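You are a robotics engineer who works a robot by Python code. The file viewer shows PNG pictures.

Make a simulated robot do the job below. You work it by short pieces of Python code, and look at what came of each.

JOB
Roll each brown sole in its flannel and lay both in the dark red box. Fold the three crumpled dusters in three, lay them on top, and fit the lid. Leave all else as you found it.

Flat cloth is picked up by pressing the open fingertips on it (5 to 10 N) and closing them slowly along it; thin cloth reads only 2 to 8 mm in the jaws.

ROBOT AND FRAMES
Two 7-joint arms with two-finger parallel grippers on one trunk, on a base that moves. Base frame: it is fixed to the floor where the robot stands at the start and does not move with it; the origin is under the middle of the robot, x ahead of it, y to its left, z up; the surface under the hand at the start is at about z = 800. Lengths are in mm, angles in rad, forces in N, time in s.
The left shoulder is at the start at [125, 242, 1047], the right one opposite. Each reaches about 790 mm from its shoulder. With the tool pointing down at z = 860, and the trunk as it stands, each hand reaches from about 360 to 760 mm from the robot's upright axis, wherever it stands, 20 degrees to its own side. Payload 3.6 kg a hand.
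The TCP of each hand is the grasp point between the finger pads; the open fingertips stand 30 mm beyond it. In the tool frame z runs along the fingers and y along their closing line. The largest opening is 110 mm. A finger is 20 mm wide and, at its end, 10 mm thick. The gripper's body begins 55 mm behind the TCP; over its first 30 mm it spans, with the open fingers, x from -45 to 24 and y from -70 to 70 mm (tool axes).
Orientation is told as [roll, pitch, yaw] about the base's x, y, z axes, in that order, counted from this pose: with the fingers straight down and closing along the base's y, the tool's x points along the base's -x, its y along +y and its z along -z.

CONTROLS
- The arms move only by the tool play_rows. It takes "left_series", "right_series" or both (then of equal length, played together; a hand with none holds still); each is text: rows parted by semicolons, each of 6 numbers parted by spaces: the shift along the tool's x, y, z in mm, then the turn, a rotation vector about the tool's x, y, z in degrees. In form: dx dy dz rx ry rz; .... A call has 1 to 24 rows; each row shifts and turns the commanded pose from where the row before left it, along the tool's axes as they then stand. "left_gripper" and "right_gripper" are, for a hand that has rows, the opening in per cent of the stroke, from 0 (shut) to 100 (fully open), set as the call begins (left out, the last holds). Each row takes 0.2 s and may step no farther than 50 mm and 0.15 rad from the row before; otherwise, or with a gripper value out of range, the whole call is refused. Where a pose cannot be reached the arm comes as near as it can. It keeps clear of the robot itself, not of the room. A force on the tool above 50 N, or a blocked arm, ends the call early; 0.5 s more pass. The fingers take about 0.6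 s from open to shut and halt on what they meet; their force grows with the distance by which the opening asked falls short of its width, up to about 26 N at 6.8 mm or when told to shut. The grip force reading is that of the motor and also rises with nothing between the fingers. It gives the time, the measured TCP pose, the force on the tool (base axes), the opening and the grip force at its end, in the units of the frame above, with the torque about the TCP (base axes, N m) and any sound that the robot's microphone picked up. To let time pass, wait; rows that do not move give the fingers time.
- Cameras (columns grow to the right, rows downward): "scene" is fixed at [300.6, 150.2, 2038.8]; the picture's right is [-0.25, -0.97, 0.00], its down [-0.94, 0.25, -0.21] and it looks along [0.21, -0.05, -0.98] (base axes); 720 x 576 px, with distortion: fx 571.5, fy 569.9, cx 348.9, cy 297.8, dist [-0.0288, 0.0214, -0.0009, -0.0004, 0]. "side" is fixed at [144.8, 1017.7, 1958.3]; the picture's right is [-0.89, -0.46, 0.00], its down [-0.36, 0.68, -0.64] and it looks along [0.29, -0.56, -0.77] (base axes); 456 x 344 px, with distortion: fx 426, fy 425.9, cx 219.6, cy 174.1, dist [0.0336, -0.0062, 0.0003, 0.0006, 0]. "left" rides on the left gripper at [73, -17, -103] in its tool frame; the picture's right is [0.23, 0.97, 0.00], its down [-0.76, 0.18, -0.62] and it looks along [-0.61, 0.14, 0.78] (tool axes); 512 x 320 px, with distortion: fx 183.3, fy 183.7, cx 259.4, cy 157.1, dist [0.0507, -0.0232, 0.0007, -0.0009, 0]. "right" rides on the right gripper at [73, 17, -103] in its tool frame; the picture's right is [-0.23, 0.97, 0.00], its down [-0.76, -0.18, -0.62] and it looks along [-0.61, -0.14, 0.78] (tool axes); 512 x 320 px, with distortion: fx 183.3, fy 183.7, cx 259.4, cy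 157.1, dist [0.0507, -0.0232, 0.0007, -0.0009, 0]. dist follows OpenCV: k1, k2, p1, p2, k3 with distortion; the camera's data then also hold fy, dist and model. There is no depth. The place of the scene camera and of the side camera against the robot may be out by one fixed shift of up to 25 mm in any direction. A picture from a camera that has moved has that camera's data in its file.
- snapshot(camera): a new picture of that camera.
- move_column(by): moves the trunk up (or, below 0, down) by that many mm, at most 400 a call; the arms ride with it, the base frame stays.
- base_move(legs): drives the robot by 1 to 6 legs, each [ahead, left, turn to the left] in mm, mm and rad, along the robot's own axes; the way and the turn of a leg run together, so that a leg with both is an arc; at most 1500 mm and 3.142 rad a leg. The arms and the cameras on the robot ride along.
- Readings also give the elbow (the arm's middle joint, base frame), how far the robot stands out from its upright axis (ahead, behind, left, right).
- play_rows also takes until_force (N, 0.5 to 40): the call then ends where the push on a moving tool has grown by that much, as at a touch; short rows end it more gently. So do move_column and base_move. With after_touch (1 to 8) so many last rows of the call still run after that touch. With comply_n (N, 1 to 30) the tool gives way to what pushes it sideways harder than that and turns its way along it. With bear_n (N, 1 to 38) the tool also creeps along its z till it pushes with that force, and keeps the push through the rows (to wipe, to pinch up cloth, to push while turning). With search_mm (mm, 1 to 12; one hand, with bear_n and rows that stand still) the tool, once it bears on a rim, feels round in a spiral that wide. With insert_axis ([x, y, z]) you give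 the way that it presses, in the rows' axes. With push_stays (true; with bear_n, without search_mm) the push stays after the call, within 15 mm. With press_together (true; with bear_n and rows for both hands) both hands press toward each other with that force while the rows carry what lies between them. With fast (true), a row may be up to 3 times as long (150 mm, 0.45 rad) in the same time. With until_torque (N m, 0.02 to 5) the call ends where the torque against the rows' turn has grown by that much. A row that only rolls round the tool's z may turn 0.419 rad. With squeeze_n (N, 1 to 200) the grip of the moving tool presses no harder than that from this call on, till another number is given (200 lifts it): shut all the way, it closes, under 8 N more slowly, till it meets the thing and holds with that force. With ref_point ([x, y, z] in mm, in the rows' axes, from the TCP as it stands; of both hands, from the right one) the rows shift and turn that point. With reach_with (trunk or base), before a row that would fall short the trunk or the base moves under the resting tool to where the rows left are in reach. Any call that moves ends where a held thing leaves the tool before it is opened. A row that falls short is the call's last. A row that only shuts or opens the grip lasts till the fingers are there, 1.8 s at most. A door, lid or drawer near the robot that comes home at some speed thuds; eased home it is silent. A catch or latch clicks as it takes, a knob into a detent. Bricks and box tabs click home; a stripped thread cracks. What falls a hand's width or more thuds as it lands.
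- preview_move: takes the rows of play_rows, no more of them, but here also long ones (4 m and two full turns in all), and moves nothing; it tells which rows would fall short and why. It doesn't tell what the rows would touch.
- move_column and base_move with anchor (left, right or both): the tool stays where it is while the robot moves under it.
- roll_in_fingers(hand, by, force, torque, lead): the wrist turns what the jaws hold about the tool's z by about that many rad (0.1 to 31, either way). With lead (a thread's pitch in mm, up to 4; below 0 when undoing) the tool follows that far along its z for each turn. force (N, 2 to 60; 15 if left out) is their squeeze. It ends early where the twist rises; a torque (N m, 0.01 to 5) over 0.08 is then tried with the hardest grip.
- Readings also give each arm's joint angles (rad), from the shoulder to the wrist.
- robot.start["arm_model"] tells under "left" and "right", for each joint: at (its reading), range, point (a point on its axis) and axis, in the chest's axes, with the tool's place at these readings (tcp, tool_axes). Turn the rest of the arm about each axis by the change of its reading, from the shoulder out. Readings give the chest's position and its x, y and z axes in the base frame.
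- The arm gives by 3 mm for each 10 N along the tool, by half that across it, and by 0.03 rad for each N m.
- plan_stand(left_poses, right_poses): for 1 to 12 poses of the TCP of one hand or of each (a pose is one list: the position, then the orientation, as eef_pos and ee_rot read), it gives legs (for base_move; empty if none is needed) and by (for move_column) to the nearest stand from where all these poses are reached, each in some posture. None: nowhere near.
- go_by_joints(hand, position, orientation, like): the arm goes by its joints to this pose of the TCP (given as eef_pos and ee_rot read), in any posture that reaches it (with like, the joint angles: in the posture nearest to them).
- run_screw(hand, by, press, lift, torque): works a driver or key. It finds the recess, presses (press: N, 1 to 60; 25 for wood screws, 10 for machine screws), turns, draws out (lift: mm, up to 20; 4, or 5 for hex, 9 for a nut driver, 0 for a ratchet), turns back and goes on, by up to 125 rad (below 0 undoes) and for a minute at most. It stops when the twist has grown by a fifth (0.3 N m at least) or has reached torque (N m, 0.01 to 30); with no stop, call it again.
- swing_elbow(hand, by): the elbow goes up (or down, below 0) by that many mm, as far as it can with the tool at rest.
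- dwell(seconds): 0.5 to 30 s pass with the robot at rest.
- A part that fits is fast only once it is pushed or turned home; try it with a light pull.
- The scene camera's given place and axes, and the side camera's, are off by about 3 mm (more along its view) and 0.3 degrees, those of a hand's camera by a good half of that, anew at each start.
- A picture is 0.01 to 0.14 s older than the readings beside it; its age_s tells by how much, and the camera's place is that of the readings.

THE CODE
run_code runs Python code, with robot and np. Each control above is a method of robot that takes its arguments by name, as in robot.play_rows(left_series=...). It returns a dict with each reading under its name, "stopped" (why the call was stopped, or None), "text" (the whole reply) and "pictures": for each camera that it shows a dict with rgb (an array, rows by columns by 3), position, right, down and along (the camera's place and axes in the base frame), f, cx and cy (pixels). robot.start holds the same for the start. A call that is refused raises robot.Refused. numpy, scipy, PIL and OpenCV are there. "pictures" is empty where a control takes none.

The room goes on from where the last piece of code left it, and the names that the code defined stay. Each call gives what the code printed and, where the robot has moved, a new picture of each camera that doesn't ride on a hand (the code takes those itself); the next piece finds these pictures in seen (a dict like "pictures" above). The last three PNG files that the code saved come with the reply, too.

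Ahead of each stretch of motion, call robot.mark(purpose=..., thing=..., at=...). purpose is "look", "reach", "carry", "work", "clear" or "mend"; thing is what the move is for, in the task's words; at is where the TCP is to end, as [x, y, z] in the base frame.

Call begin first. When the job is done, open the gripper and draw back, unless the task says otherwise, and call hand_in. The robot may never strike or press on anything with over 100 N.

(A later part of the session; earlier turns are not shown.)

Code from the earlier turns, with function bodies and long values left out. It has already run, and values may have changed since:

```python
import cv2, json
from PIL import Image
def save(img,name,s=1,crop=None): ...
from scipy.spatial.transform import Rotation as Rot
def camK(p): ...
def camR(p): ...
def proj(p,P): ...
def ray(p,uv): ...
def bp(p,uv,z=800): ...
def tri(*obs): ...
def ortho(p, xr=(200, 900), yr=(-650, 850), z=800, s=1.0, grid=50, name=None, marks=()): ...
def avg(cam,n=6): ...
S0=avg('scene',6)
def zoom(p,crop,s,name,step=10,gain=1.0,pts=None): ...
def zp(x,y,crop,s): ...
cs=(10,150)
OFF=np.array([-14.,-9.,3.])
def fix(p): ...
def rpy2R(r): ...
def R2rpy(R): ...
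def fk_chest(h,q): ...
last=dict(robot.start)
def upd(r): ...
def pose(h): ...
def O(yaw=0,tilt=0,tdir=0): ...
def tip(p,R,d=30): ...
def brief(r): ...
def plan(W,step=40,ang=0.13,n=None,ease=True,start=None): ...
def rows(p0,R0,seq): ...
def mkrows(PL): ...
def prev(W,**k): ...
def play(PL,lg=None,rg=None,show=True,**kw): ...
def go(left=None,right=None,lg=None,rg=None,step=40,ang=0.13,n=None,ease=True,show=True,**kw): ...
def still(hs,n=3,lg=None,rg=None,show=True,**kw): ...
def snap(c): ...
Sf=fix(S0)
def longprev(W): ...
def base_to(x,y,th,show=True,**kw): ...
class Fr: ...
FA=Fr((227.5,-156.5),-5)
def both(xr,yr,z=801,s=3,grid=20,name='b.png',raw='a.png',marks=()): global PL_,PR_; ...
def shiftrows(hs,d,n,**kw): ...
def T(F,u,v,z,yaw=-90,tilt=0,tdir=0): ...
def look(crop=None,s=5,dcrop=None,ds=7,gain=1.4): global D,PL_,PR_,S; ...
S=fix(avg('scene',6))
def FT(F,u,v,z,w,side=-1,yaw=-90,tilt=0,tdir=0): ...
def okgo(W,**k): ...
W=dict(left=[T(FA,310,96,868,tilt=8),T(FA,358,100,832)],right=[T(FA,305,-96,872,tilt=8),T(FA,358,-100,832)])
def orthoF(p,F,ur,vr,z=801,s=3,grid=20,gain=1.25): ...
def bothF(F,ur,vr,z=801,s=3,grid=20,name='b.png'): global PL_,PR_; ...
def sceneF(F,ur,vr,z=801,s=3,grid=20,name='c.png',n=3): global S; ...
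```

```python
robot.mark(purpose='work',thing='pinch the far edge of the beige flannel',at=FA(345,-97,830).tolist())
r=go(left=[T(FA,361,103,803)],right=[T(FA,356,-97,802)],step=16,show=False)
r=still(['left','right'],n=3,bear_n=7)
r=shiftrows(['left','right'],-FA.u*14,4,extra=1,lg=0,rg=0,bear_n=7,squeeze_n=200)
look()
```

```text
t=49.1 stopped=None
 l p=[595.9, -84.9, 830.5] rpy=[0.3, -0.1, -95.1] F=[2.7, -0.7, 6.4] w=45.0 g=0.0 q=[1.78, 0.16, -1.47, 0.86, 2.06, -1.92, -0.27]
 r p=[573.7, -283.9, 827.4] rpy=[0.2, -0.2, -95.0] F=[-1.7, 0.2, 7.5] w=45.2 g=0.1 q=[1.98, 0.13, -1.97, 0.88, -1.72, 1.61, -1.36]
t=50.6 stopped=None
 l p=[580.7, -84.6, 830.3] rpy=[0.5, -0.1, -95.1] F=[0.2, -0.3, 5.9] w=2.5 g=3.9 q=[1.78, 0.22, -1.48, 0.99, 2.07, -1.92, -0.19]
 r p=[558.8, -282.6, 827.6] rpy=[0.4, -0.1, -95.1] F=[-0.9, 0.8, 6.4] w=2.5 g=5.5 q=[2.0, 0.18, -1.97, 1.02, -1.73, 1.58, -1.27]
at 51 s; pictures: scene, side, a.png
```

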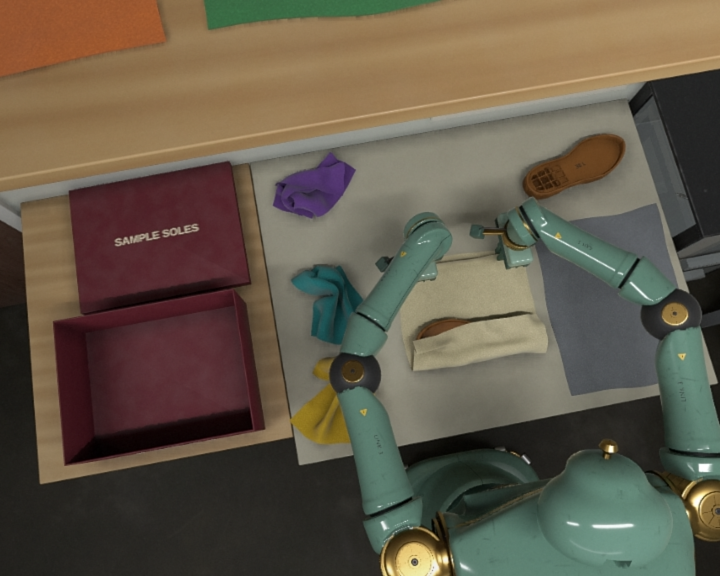

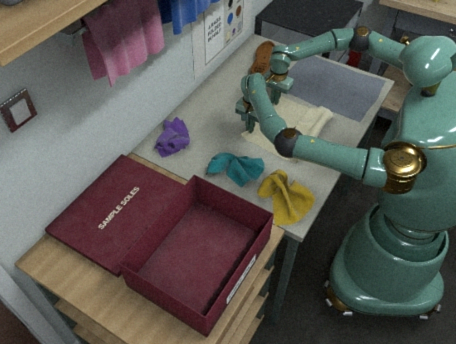

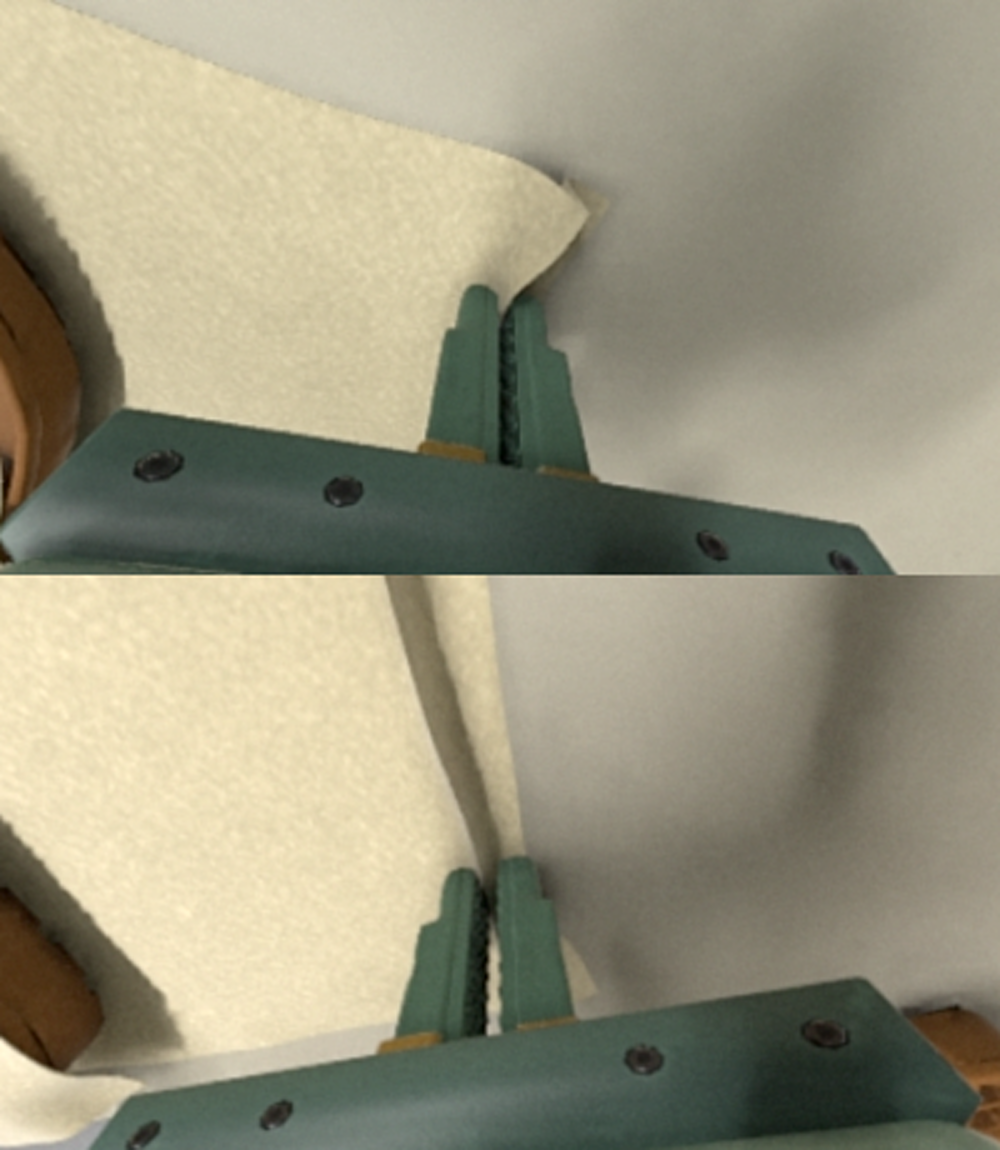

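```python
robot.mark(purpose='work',thing='roll the beige flannel round the sole',at=FA(85,-97,850).tolist())
Lp=[(335,850,0),(295,900,2),(235,928,6),(170,928,11),(120,890,16),(97,845,20),(96,826,20)]
Rp=[(330,850,0),(288,902,2),(225,934,6),(160,936,11),(110,900,16),(87,852,20),(91,828,20)]
W=dict(left=[T(FA,u,103,z,tilt=t) for u,z,t in Lp],right=[T(FA,u,-97,z,tilt=t) for u,z,t in Rp])
r=okgo(W,step=28)
look(); sceneF(FA,(20,300),(-200,200),z=820)
```

```text
16 rows: every row is in reach
t=54.2 stopped=None
 l p=[323.0, -61.5, 853.1] rpy=[19.8, 0.0, -95.0] F=[0.7, -3.2, 0.6] w=2.2 g=3.7 q=[1.97, 0.56, -1.72, 2.46, 1.83, -1.89, 0.96]
 r p=[300.4, -261.0, 854.7] rpy=[19.9, 0.3, -94.6] F=[1.3, 4.0, 1.0] w=2.2 g=5.2 q=[2.25, 0.47, -1.97, 2.47, -2.32, 1.56, 0.0]
at 54 s; pictures: scene, side, a.png, c.png
```

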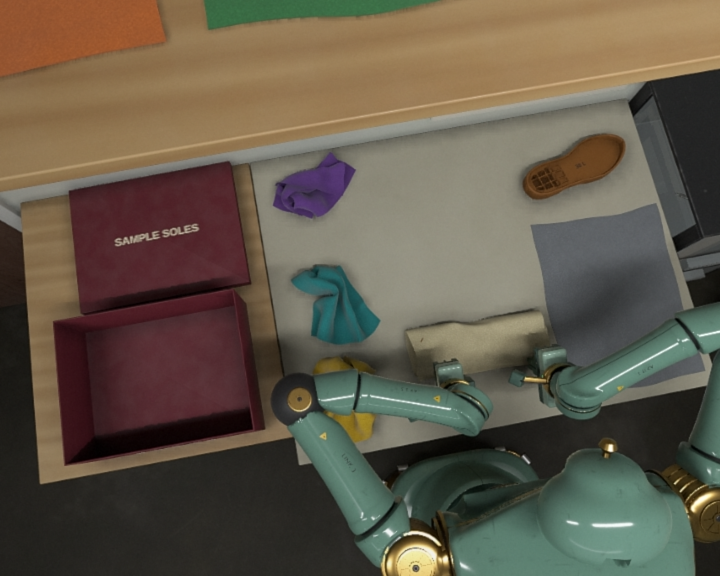

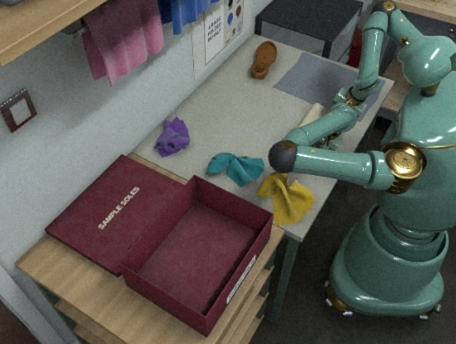

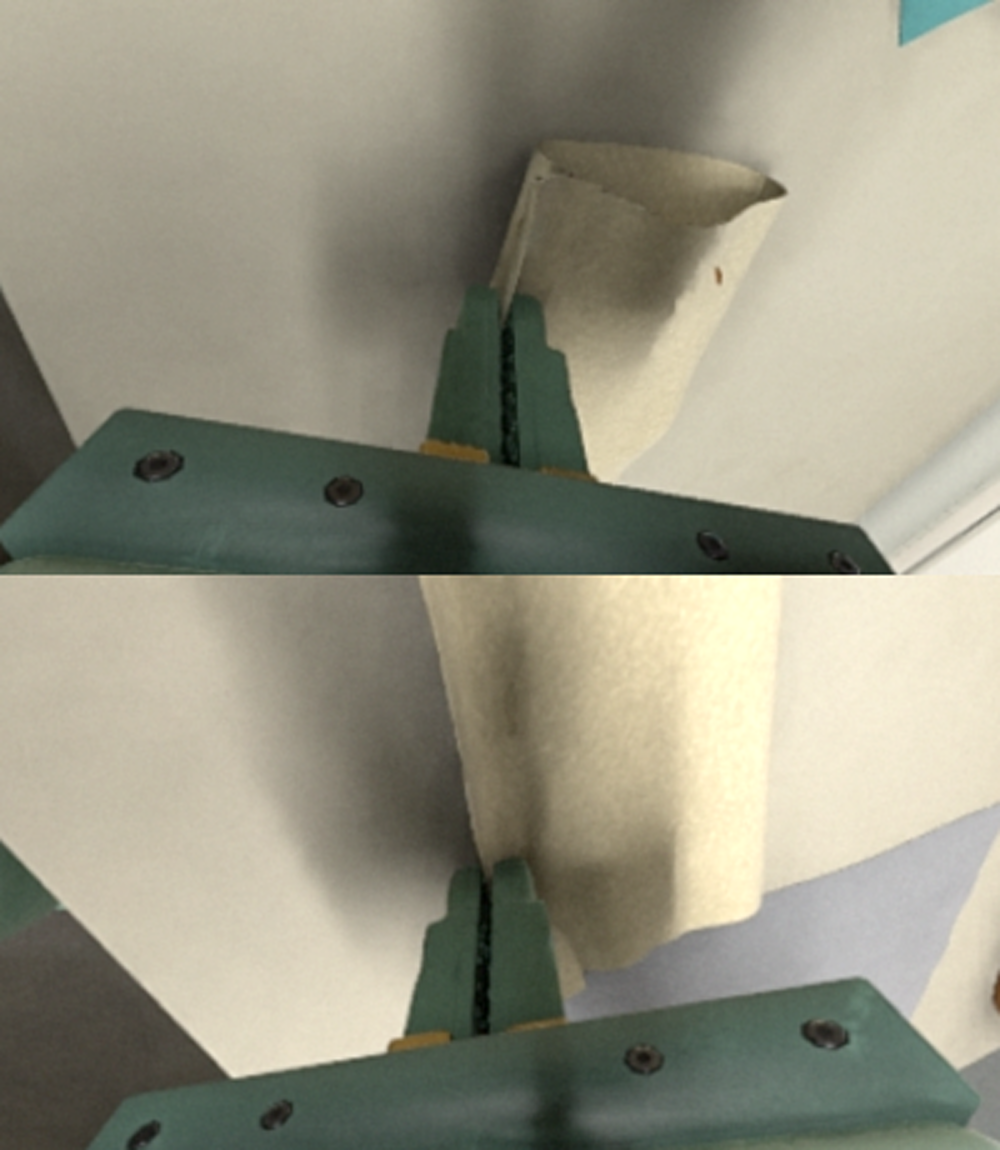

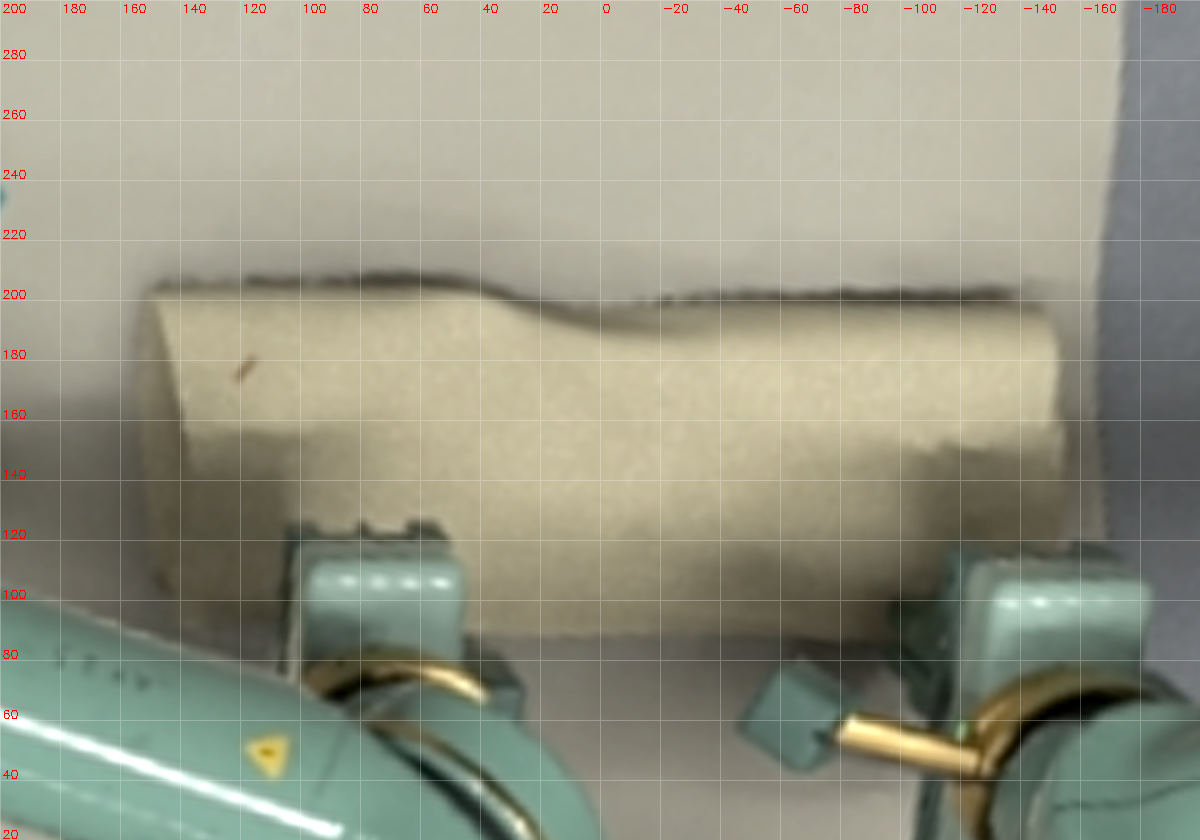

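```python
robot.mark(purpose='clear',thing='beige flannel',at=FA(80,-100,900).tolist())
W=dict(left=[T(FA,88,102,818,tilt=17),T(FA,70,102,812,tilt=12),T(FA,62,102,830,tilt=8),T(FA,75,102,875,tilt=5)],right=[T(FA,84,-96,819,tilt=17),T(FA,66,-96,812,tilt=12),T(FA,58,-98,830,tilt=8),T(FA,72,-100,875,tilt=5)])
r=okgo(W,step=16,lg=16,rg=16)
look(); sceneF(FA,(20,300),(-200,200),z=820)
```

```text
8 rows: every row is in reach
t=56.4 stopped=None
 l p=[309.3, -61.5, 904.2] rpy=[4.9, 0.4, -95.0] F=[0.4, 0.1, 0.1] w=16.2 g=0.1 q=[2.1, 0.58, -1.61, 2.33, 2.26, -1.84, 0.76]
 r p=[288.9, -262.4, 903.7] rpy=[4.9, -0.2, -95.2] F=[0.2, 0.4, 0.2] w=16.2 g=0.0 q=[2.3, 0.56, -1.81, 2.34, -1.86, 1.59, -0.31]
at 56 s; pictures: scene, side, a.png, c.png
```

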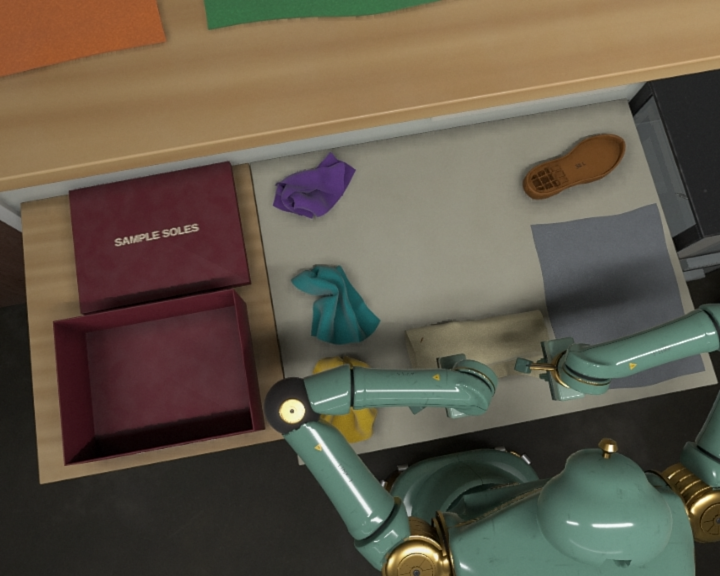

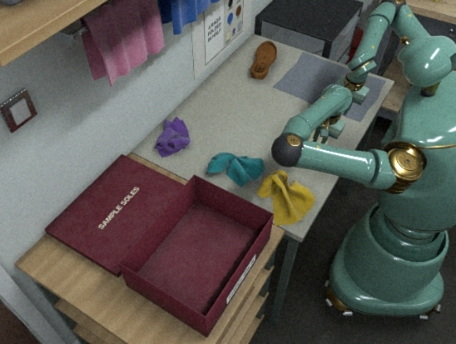

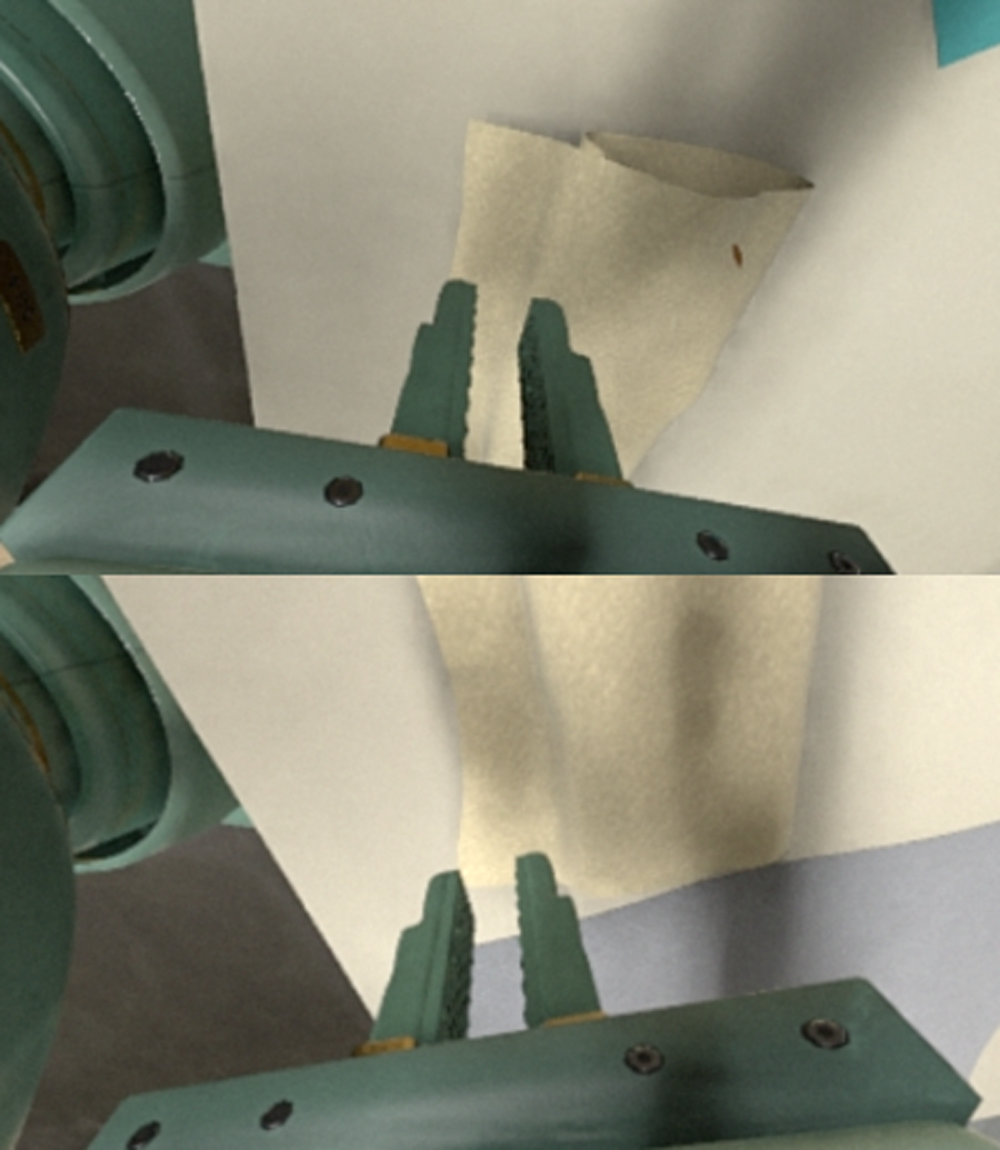

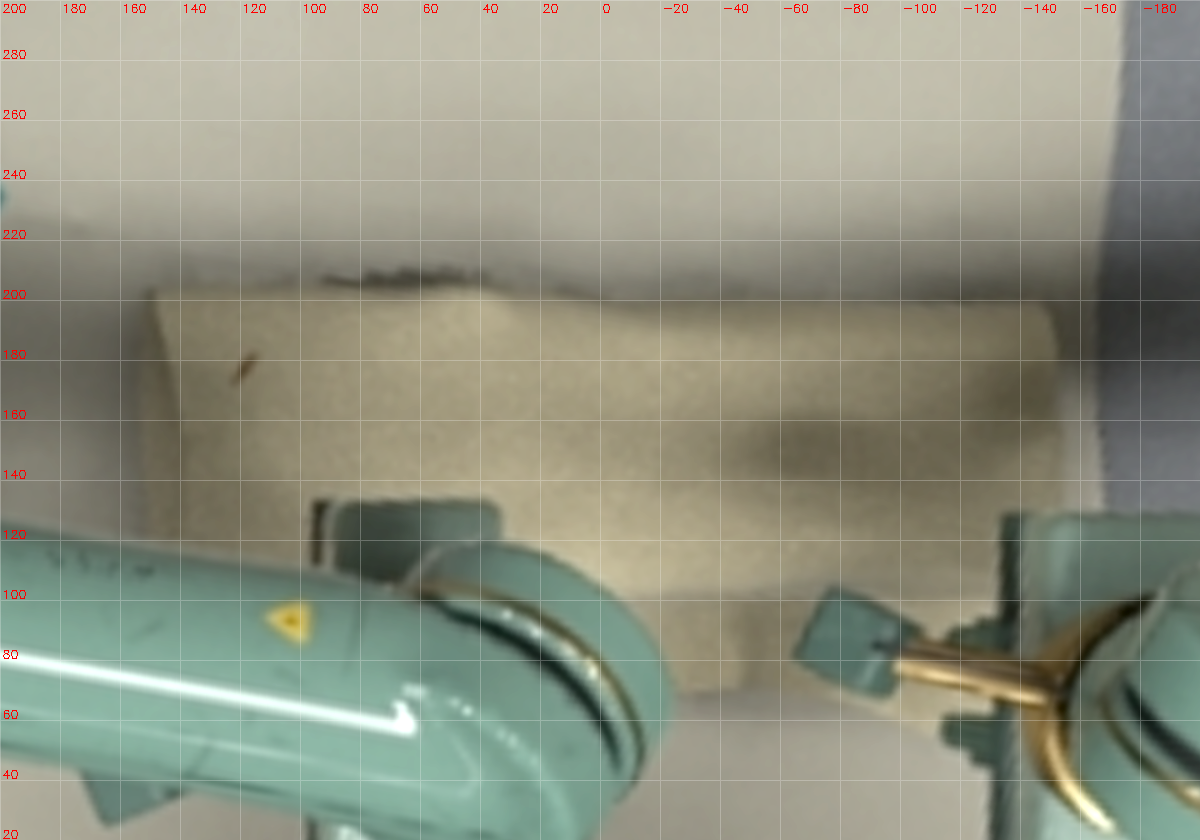

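```python
from scipy.optimize import least_squares
def px_of(xy,z=801): return proj(Sf,[xy[0],xy[1],z])   # pixel of a place read off the first corrected map
CAL=[(px_of((240,-5)),(240.5,1.5,801)),(px_of((215,-308)),(219,-299,801)),(px_of((216,-336)),(218.5,-325,801)),
     (np.array(zp(482,720,(260,140),4)),(482,18.5,802)),(np.array(zp(752,524,(380,120),5)),(606.8,-373,801)),(np.array(zp(1382,415,(380,120),5)),(584.3,-668.4,801)),
     (np.array(zp(964,535,cs,4)),(635.4,276.2,800)),(px_of((632,-42)),(634,-42,801))]
def adj(p,x):
    q=dict(p); Rr=Rot.from_rotvec(x[3:6]).as_matrix(); q['position']=np.asarray(p['position'],float)+x[:3]
    for k in('right','down','along'): q[k]=Rr@np.asarray(p[k],float)
    return q
def res(x):
    q=adj(S0,x); return np.r_[np.concatenate([(proj(q,P)-uv)/1.0 for uv,P in CAL]),x[:3]/15,x[3:]/0.005]
sol=least_squares(res,np.r_[OFF,0,0,0]); XS=sol.x; print(XS[:3].round(1),np.degrees(XS[3:]).round(2),sol.fun.round(1))
_fix0=fix
def fix(p):
    if p['rgb'].shape[1]==720: return adj(p,XS)
    return _fix0(p)
S=fix(avg('scene',5))
FB=Fr((207,-480),-5)
Image.fromarray(orthoF(S,FB,(-40,420),(-200,200),801,2)).save('a.png')
ortho(S,xr=(640,800),yr=(-680,-340),z=827,s=3.5,grid=20,name='b.png');
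```

```text
[-14.4  -4.3  -9.1] [-0.11 -0.19 -0.29] [-0.8  1.6 -1.3 -0.6 -1.8  0.2  1.4  0.4  2.1 -0.3 -0.1 -0.8  0.2  0.7
  0.6 -1.2 -1.  -0.3 -0.6 -0.4 -0.7 -1. ]
at 56 s; pictures: a.png, b.png
```

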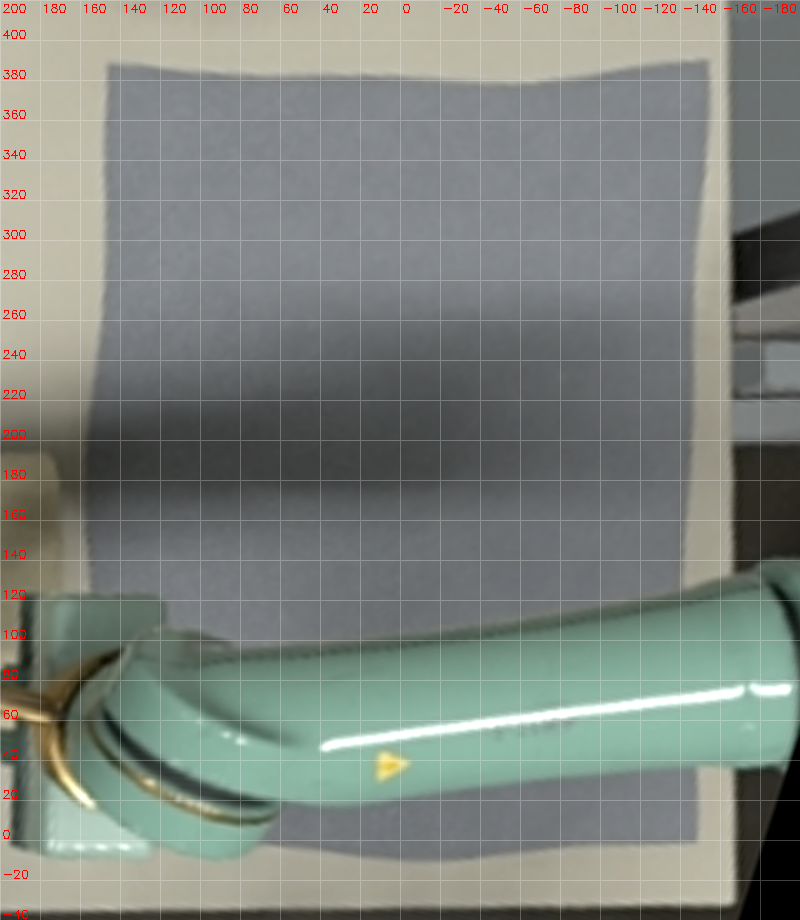

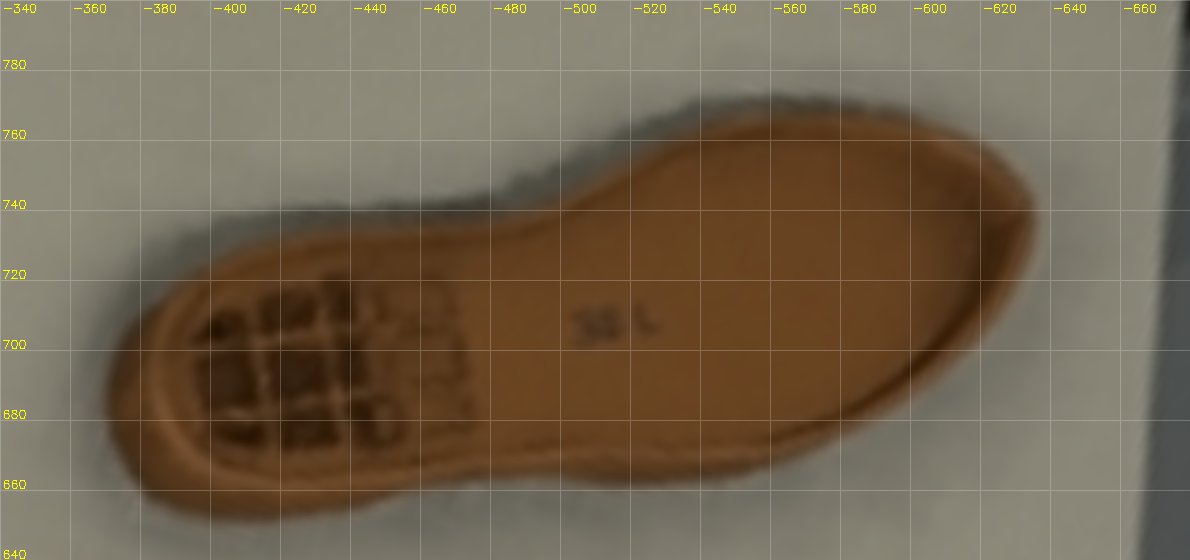

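```python
robot.mark(purpose='reach',thing='brown sole (second)',at=[703,-484,838])
r=base_to(-20,-240,np.radians(7))
def RF(): 
    x,y,t=last['robot x, y, heading']; return Fr((x,y),np.degrees(t))
F=RF()
W=dict(left=[(F(410,170,925),O(F.deg-90)),(F(420,215,935),O(F.deg-90))],right=[(np.array([600,-440,925.]),O(-80)),(np.array([703,-484,893.]),O(-78.6))])
r=okgo(W,rg=95,step=45)
PR_=snap('right'); ortho(PR_,xr=(620,800),yr=(-680,-380),z=827,s=3.5,grid=20,name='b.png');
```

```text
t=58.0 stopped=None
 l p=[351.7, -91.8, 904.6] rpy=[4.9, 0.4, -82.8] F=[0.3, 0.3, 0.0] w=16.2 g=0.1 q=[2.1, 0.58, -1.61, 2.34, 2.26, -1.84, 0.76]
 r p=[374.0, -292.4, 904.7] rpy=[5.0, -0.2, -83.0] F=[-0.2, 0.7, 0.1] w=16.2 g=0.1 q=[2.3, 0.56, -1.81, 2.35, -1.86, 1.59, -0.3]
 base [-21.8, -244.5, 0.123]
10 rows: every row is in reach
t=61.2 stopped=None
 l p=[368.9, 20.3, 934.8] rpy=[0.0, -0.1, -83.0] F=[0.1, 0.0, 0.0] w=16.2 g=0.1 q=[2.14, 0.96, -1.58, 2.27, 2.48, -1.99, 0.4]
 r p=[704.5, -483.9, 892.5] rpy=[0.0, 0.2, -78.7] F=[-0.1, 0.3, -0.1] w=95.2 g=0.1 q=[2.12, 0.51, -2.07, 0.82, -1.7, 1.76, -1.95]
at 61 s; pictures: scene, side, b.png
```

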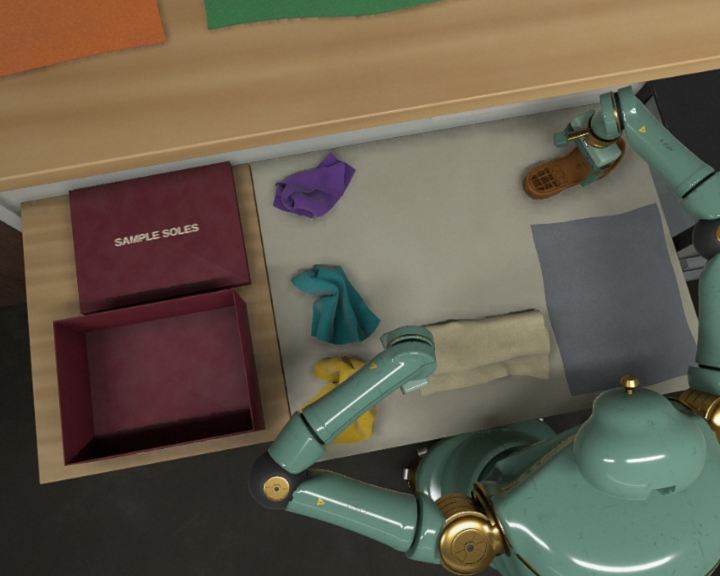

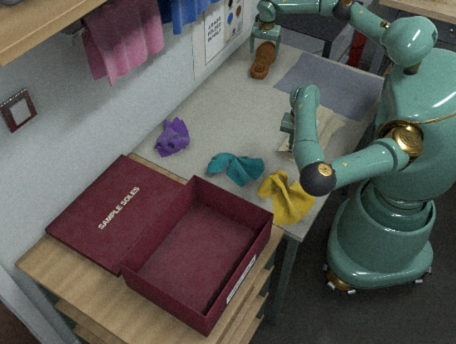

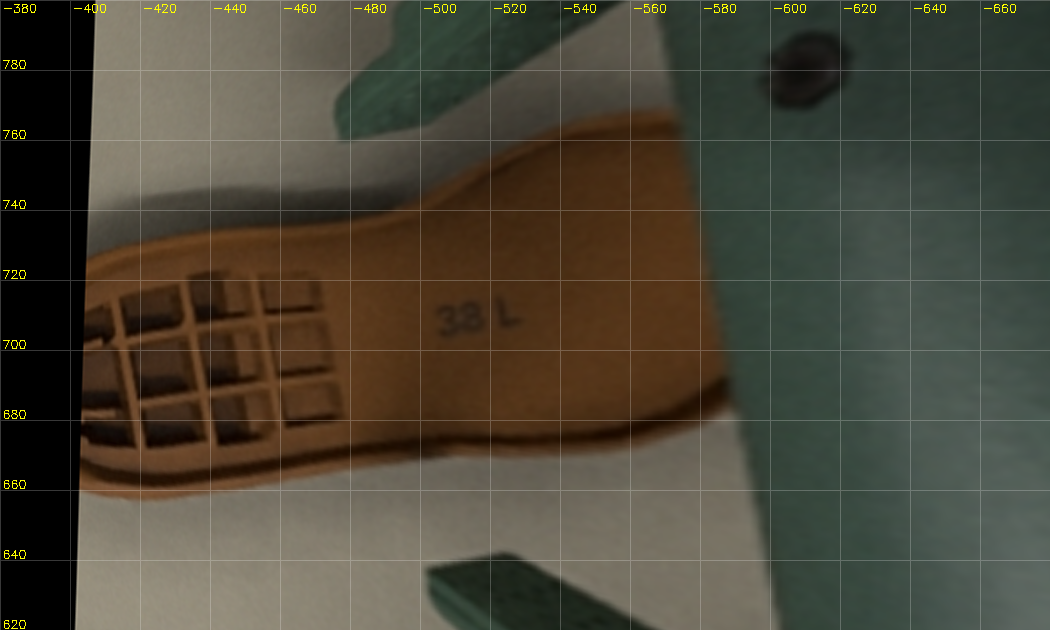

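```python
r=go(right=[(np.array([702.5,-484,838.]),O(-78.6))],step=25,show=False)
r=still(['right'],n=3,rg=0,squeeze_n=26)
tgt=FB(165,33,0); print(tgt)
W=dict(right=[(np.array([690,-483,880.]),O(-79)),(np.array([530,-472,895.]),O(-87)),(FB(175,33,875),O(-95)),(FB(165,33,856),O(-95)),(FB(165,33,840),O(-95))])
r=prev(W,step=42)
```

```text
t=63.8 stopped=None
 l p=[369.0, 20.2, 934.7] rpy=[0.0, -0.1, -83.0] F=[0.1, -0.2, 0.0] w=16.2 g=0.0 q=[2.14, 0.96, -1.58, 2.27, 2.48, -1.99, 0.4]
 r p=[702.3, -483.8, 837.6] rpy=[-0.1, 0.0, -78.7] F=[-0.5, 0.0, -0.1] w=69.0 g=23.4 q=[2.02, 0.53, -2.04, 0.85, -1.7, 1.64, -1.88]
[ 374.2482647  -461.50627252    0.        ]
11 rows: every row is in reach
at 64 s; pictures: scene, side
```

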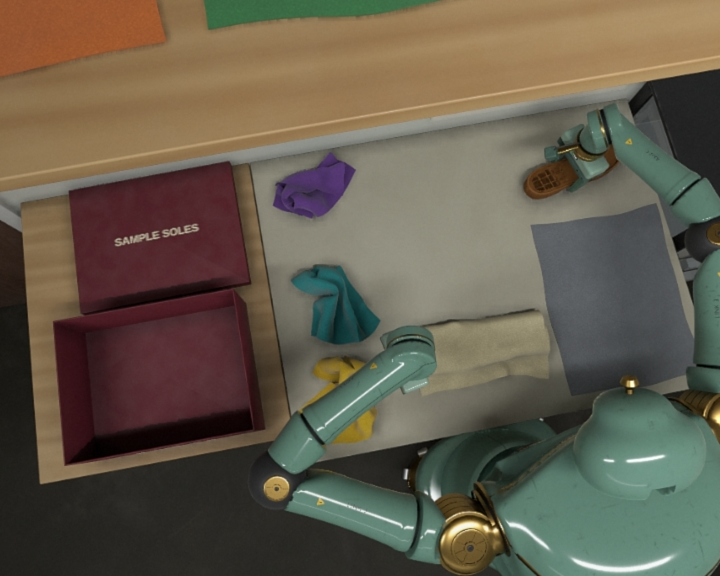

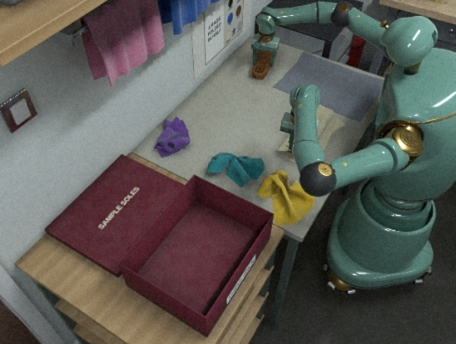

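```python
robot.mark(purpose='carry',thing='brown sole onto the grey flannel',at=FB(165,32,840).tolist())
r=go(right=W['right'][:-1],step=42)
sceneF(FB,(-40,420),(-200,200),z=801,s=2)
PR_=snap('right'); Image.fromarray(orthoF(PR_,FB,(-40,420),(-200,200),801,2)).save('b.png')
```

```text
t=66.4 stopped=None
 l p=[368.8, 20.0, 935.0] rpy=[0.0, -0.1, -83.0] F=[0.4, 0.1, 0.1] w=16.2 g=0.1 q=[2.14, 0.96, -1.59, 2.27, 2.48, -1.99, 0.39]
 r p=[375.2, -462.4, 855.3] rpy=[0.0, -0.1, -94.6] F=[0.1, 0.5, -2.5] w=69.0 g=23.4 q=[2.36, 1.22, -2.12, 2.51, -2.05, 1.67, -0.63]
at 66 s; pictures: scene, side, c.png, b.png
```

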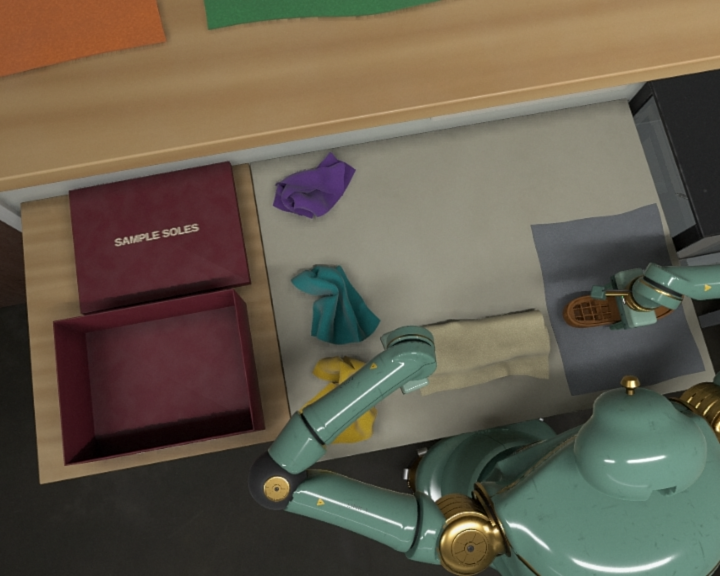

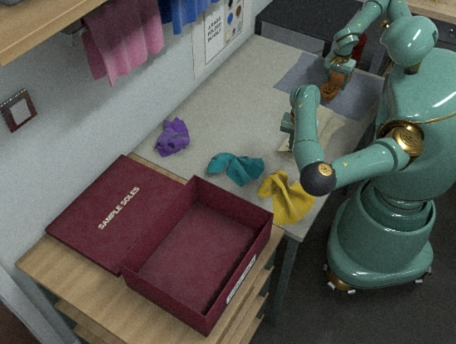

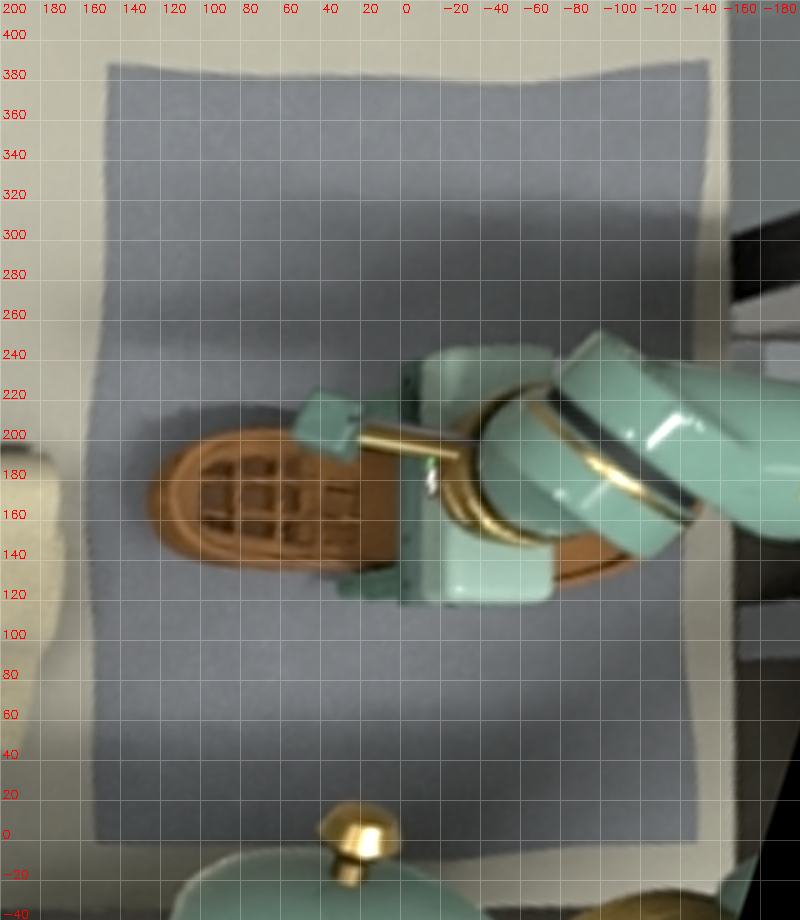

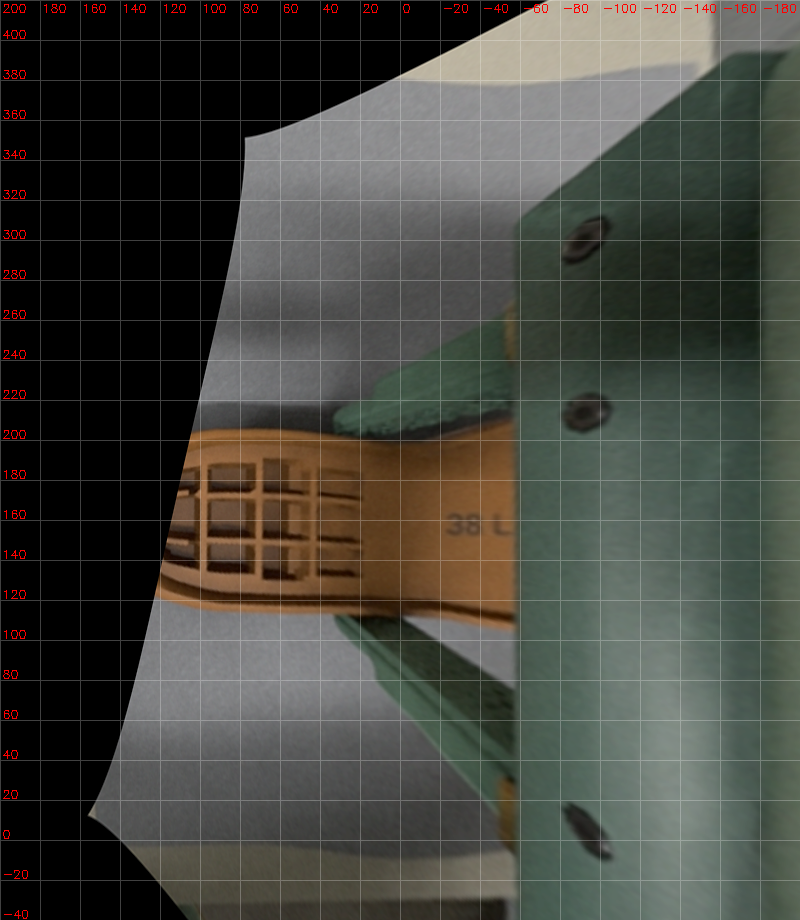

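```python
r=go(right=[(FB(165,34,838),O(-95))],step=10,until_force=4)
robot.mark(purpose='clear',thing='brown sole',at=FB(165,34,905).tolist())
r=still(['right'],n=2,rg=92,show=False)
r=go(right=[(FB(167,34,905),O(-95))],step=35,show=False)
robot.mark(purpose='reach',thing='near edge of the grey flannel',at=FB(28,-97,830).tolist())
b=FB(-316,3,0); r=base_to(b[0],b[1],np.radians(-5))
W=dict(left=[T(FB,50,130,870),T(FB,28,103,832)],right=[T(FB,36,-130,862),T(FB,28,-97,832)])
r=okgo(W,lg=45,rg=45,step=40)
bothF(FB,(-40,140),(-200,200)); sceneF(FB,(-40,300),(-200,200),z=820)
```

```text
t=68.0 stopped=stopped in row 3 (right hand): the force on the tool changed by as much as was asked; the commanded pose now lies on the row's line, as far along as the tool got
 l p=[368.8, 20.0, 934.9] rpy=[0.0, -0.1, -83.0] F=[0.2, 0.0, -0.2] w=16.2 g=0.0 q=[2.14, 0.96, -1.59, 2.27, 2.48, -1.99, 0.39]
 r p=[374.1, -460.3, 839.4] rpy=[-0.1, 0.1, -95.2] F=[0.2, -0.5, -0.7] w=69.0 g=23.6 q=[2.31, 1.22, -2.14, 2.51, -2.09, 1.63, -0.59]
t=72.2 stopped=None
 l p=[330.4, -274.8, 935.0] rpy=[0.1, -0.1, -95.0] F=[0.3, 0.0, 0.0] w=16.2 g=0.0 q=[2.14, 0.96, -1.59, 2.27, 2.48, -1.99, 0.39]
 r p=[236.4, -746.5, 905.8] rpy=[-0.1, 0.1, -107.2] F=[0.3, 0.3, 0.0] w=92.0 g=0.1 q=[2.47, 1.23, -2.01, 2.49, -1.92, 1.81, -0.71]
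 base [-106.7, -450.5, -0.084]
6 rows: every row is in reach
t=74.4 stopped=None
 l p=[244.3, -378.8, 861.9] rpy=[-0.1, 0.1, -95.0] F=[0.3, 0.2, 0.1] w=45.2 g=0.0 q=[2.0, 0.55, -1.69, 2.44, 2.16, -1.75, 0.84]
 r p=[226.5, -578.5, 861.2] rpy=[0.0, -0.1, -95.1] F=[0.4, 0.4, 0.2] w=44.8 g=0.0 q=[2.18, 0.53, -1.85, 2.45, -1.93, 1.53, -0.14]
at 74 s; pictures: scene, side, b.png, c.png
```

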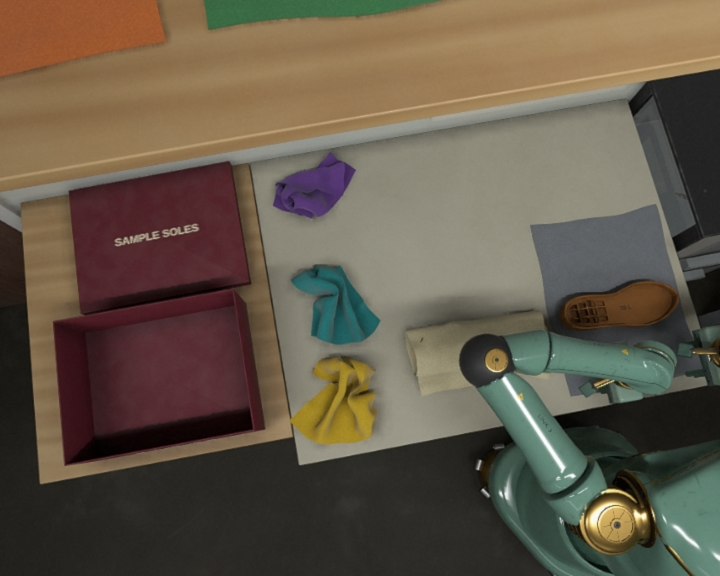

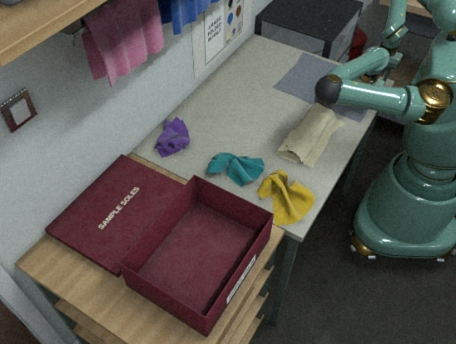

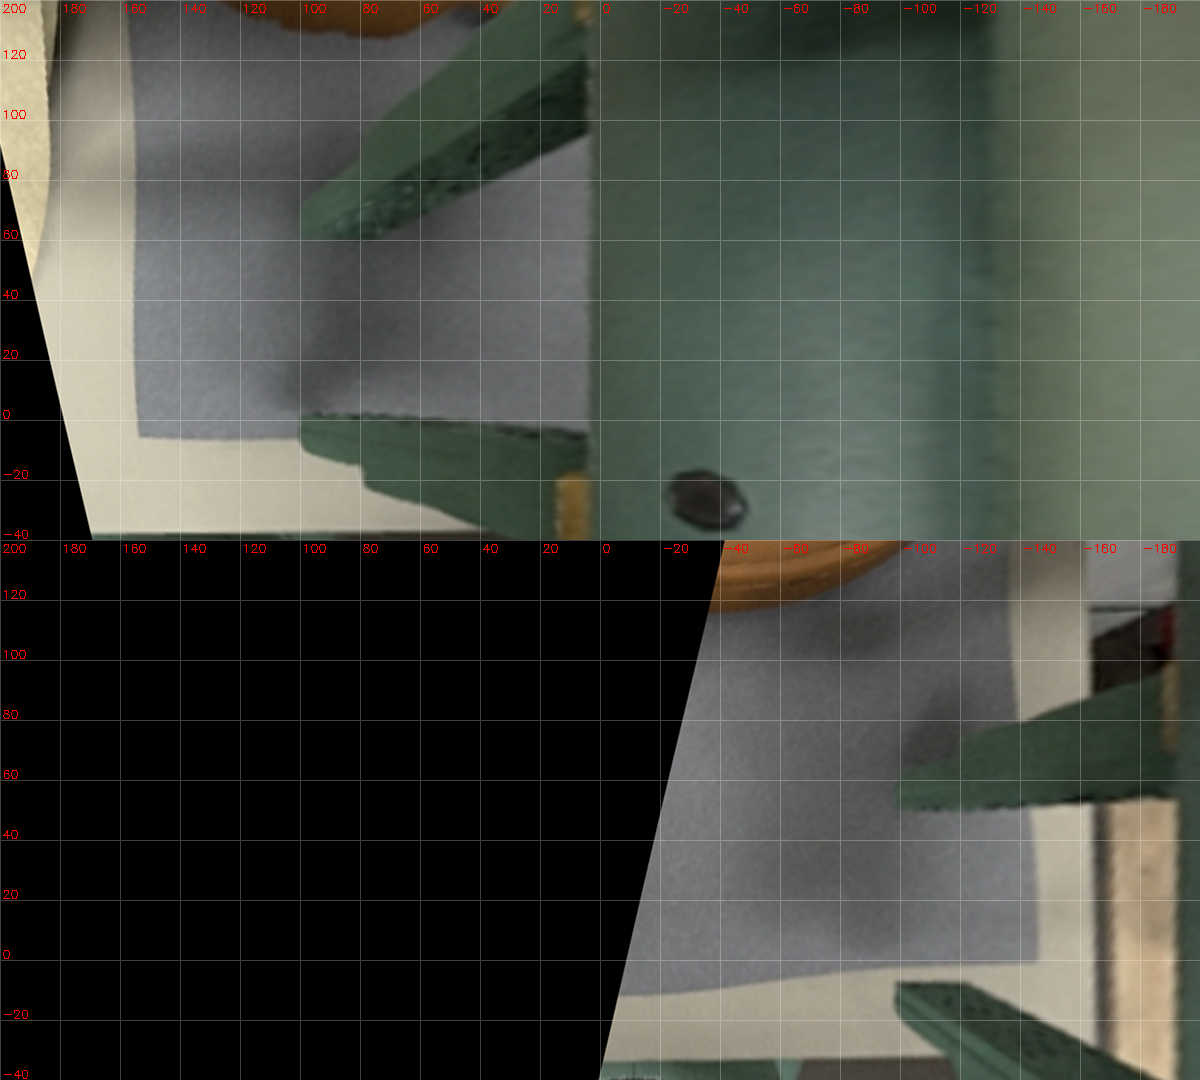

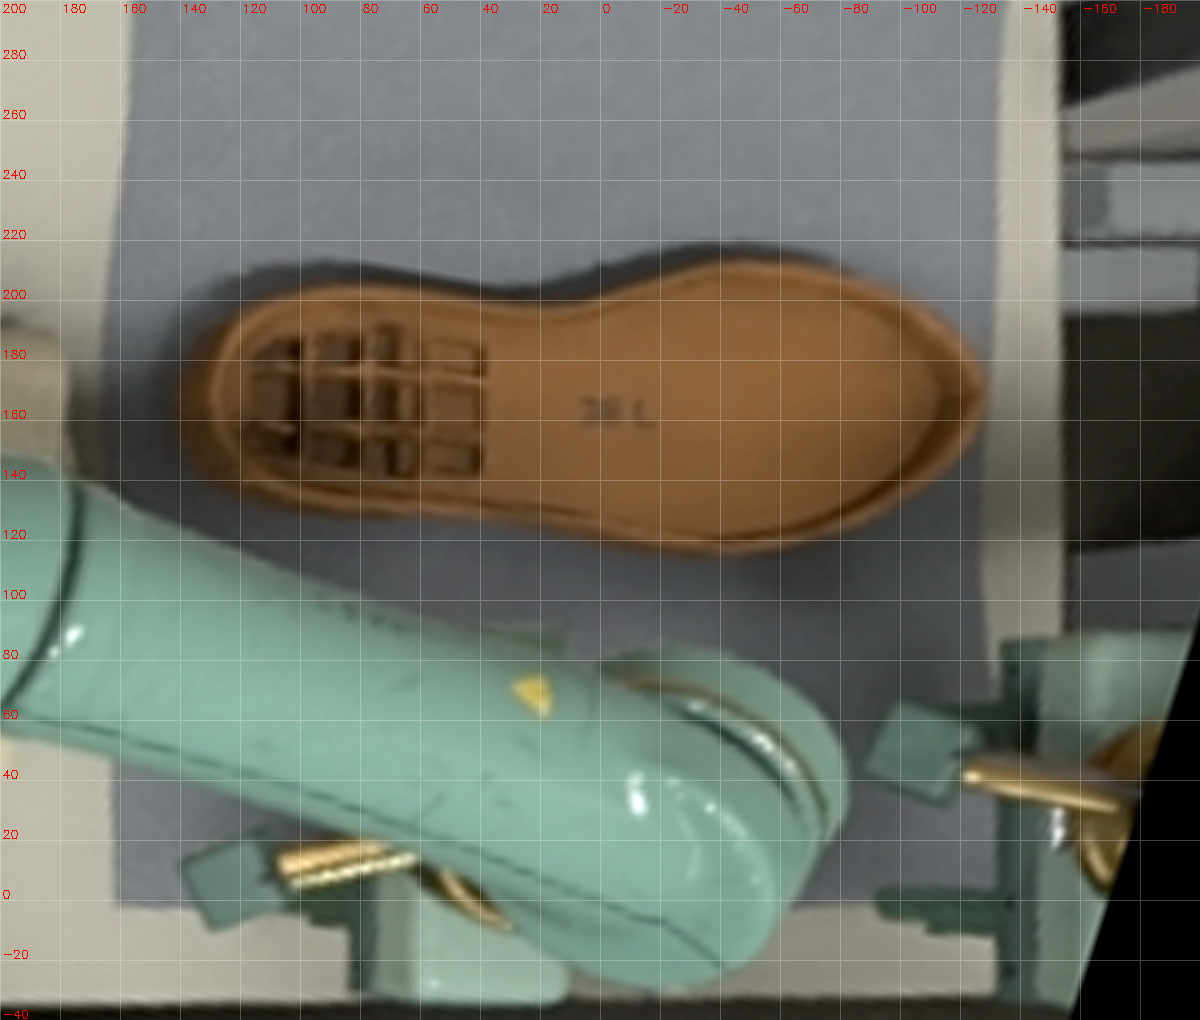

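```python
robot.mark(purpose='work',thing='pinch the near edge of the grey flannel',at=FB(40,-96,830).tolist())
r=go(left=[T(FB,22,104,803)],right=[T(FB,26,-96,802)],step=16,show=False)
r=still(['left','right'],n=3,bear_n=7)
r=shiftrows(['left','right'],FB.u*14,4,extra=1,lg=0,rg=0,bear_n=7,squeeze_n=200)
look()
```

```text
t=76.3 stopped=None
 l p=[238.1, -378.4, 830.5] rpy=[-0.2, 0.1, -95.0] F=[1.3, -0.4, 7.8] w=45.0 g=0.0 q=[1.92, 0.54, -1.74, 2.45, 2.02, -1.73, 0.87]
 r p=[224.1, -578.2, 829.6] rpy=[0.0, -0.1, -95.0] F=[1.5, -0.3, 6.3] w=44.5 g=0.2 q=[2.11, 0.5, -1.92, 2.45, -2.04, 1.5, -0.09]
t=77.5 stopped=None
 l p=[250.3, -380.2, 830.4] rpy=[-0.3, -0.1, -95.0] F=[-2.5, 0.0, 7.1] w=0.0 g=17.3 q=[1.92, 0.55, -1.74, 2.41, 2.03, -1.74, 0.82]
 r p=[236.1, -579.1, 829.1] rpy=[-0.2, 0.1, -94.6] F=[-2.2, 1.2, 7.1] w=6.0 g=2.8 q=[2.11, 0.52, -1.93, 2.41, -2.02, 1.49, -0.15]
at 78 s; pictures: scene, side, a.png
```

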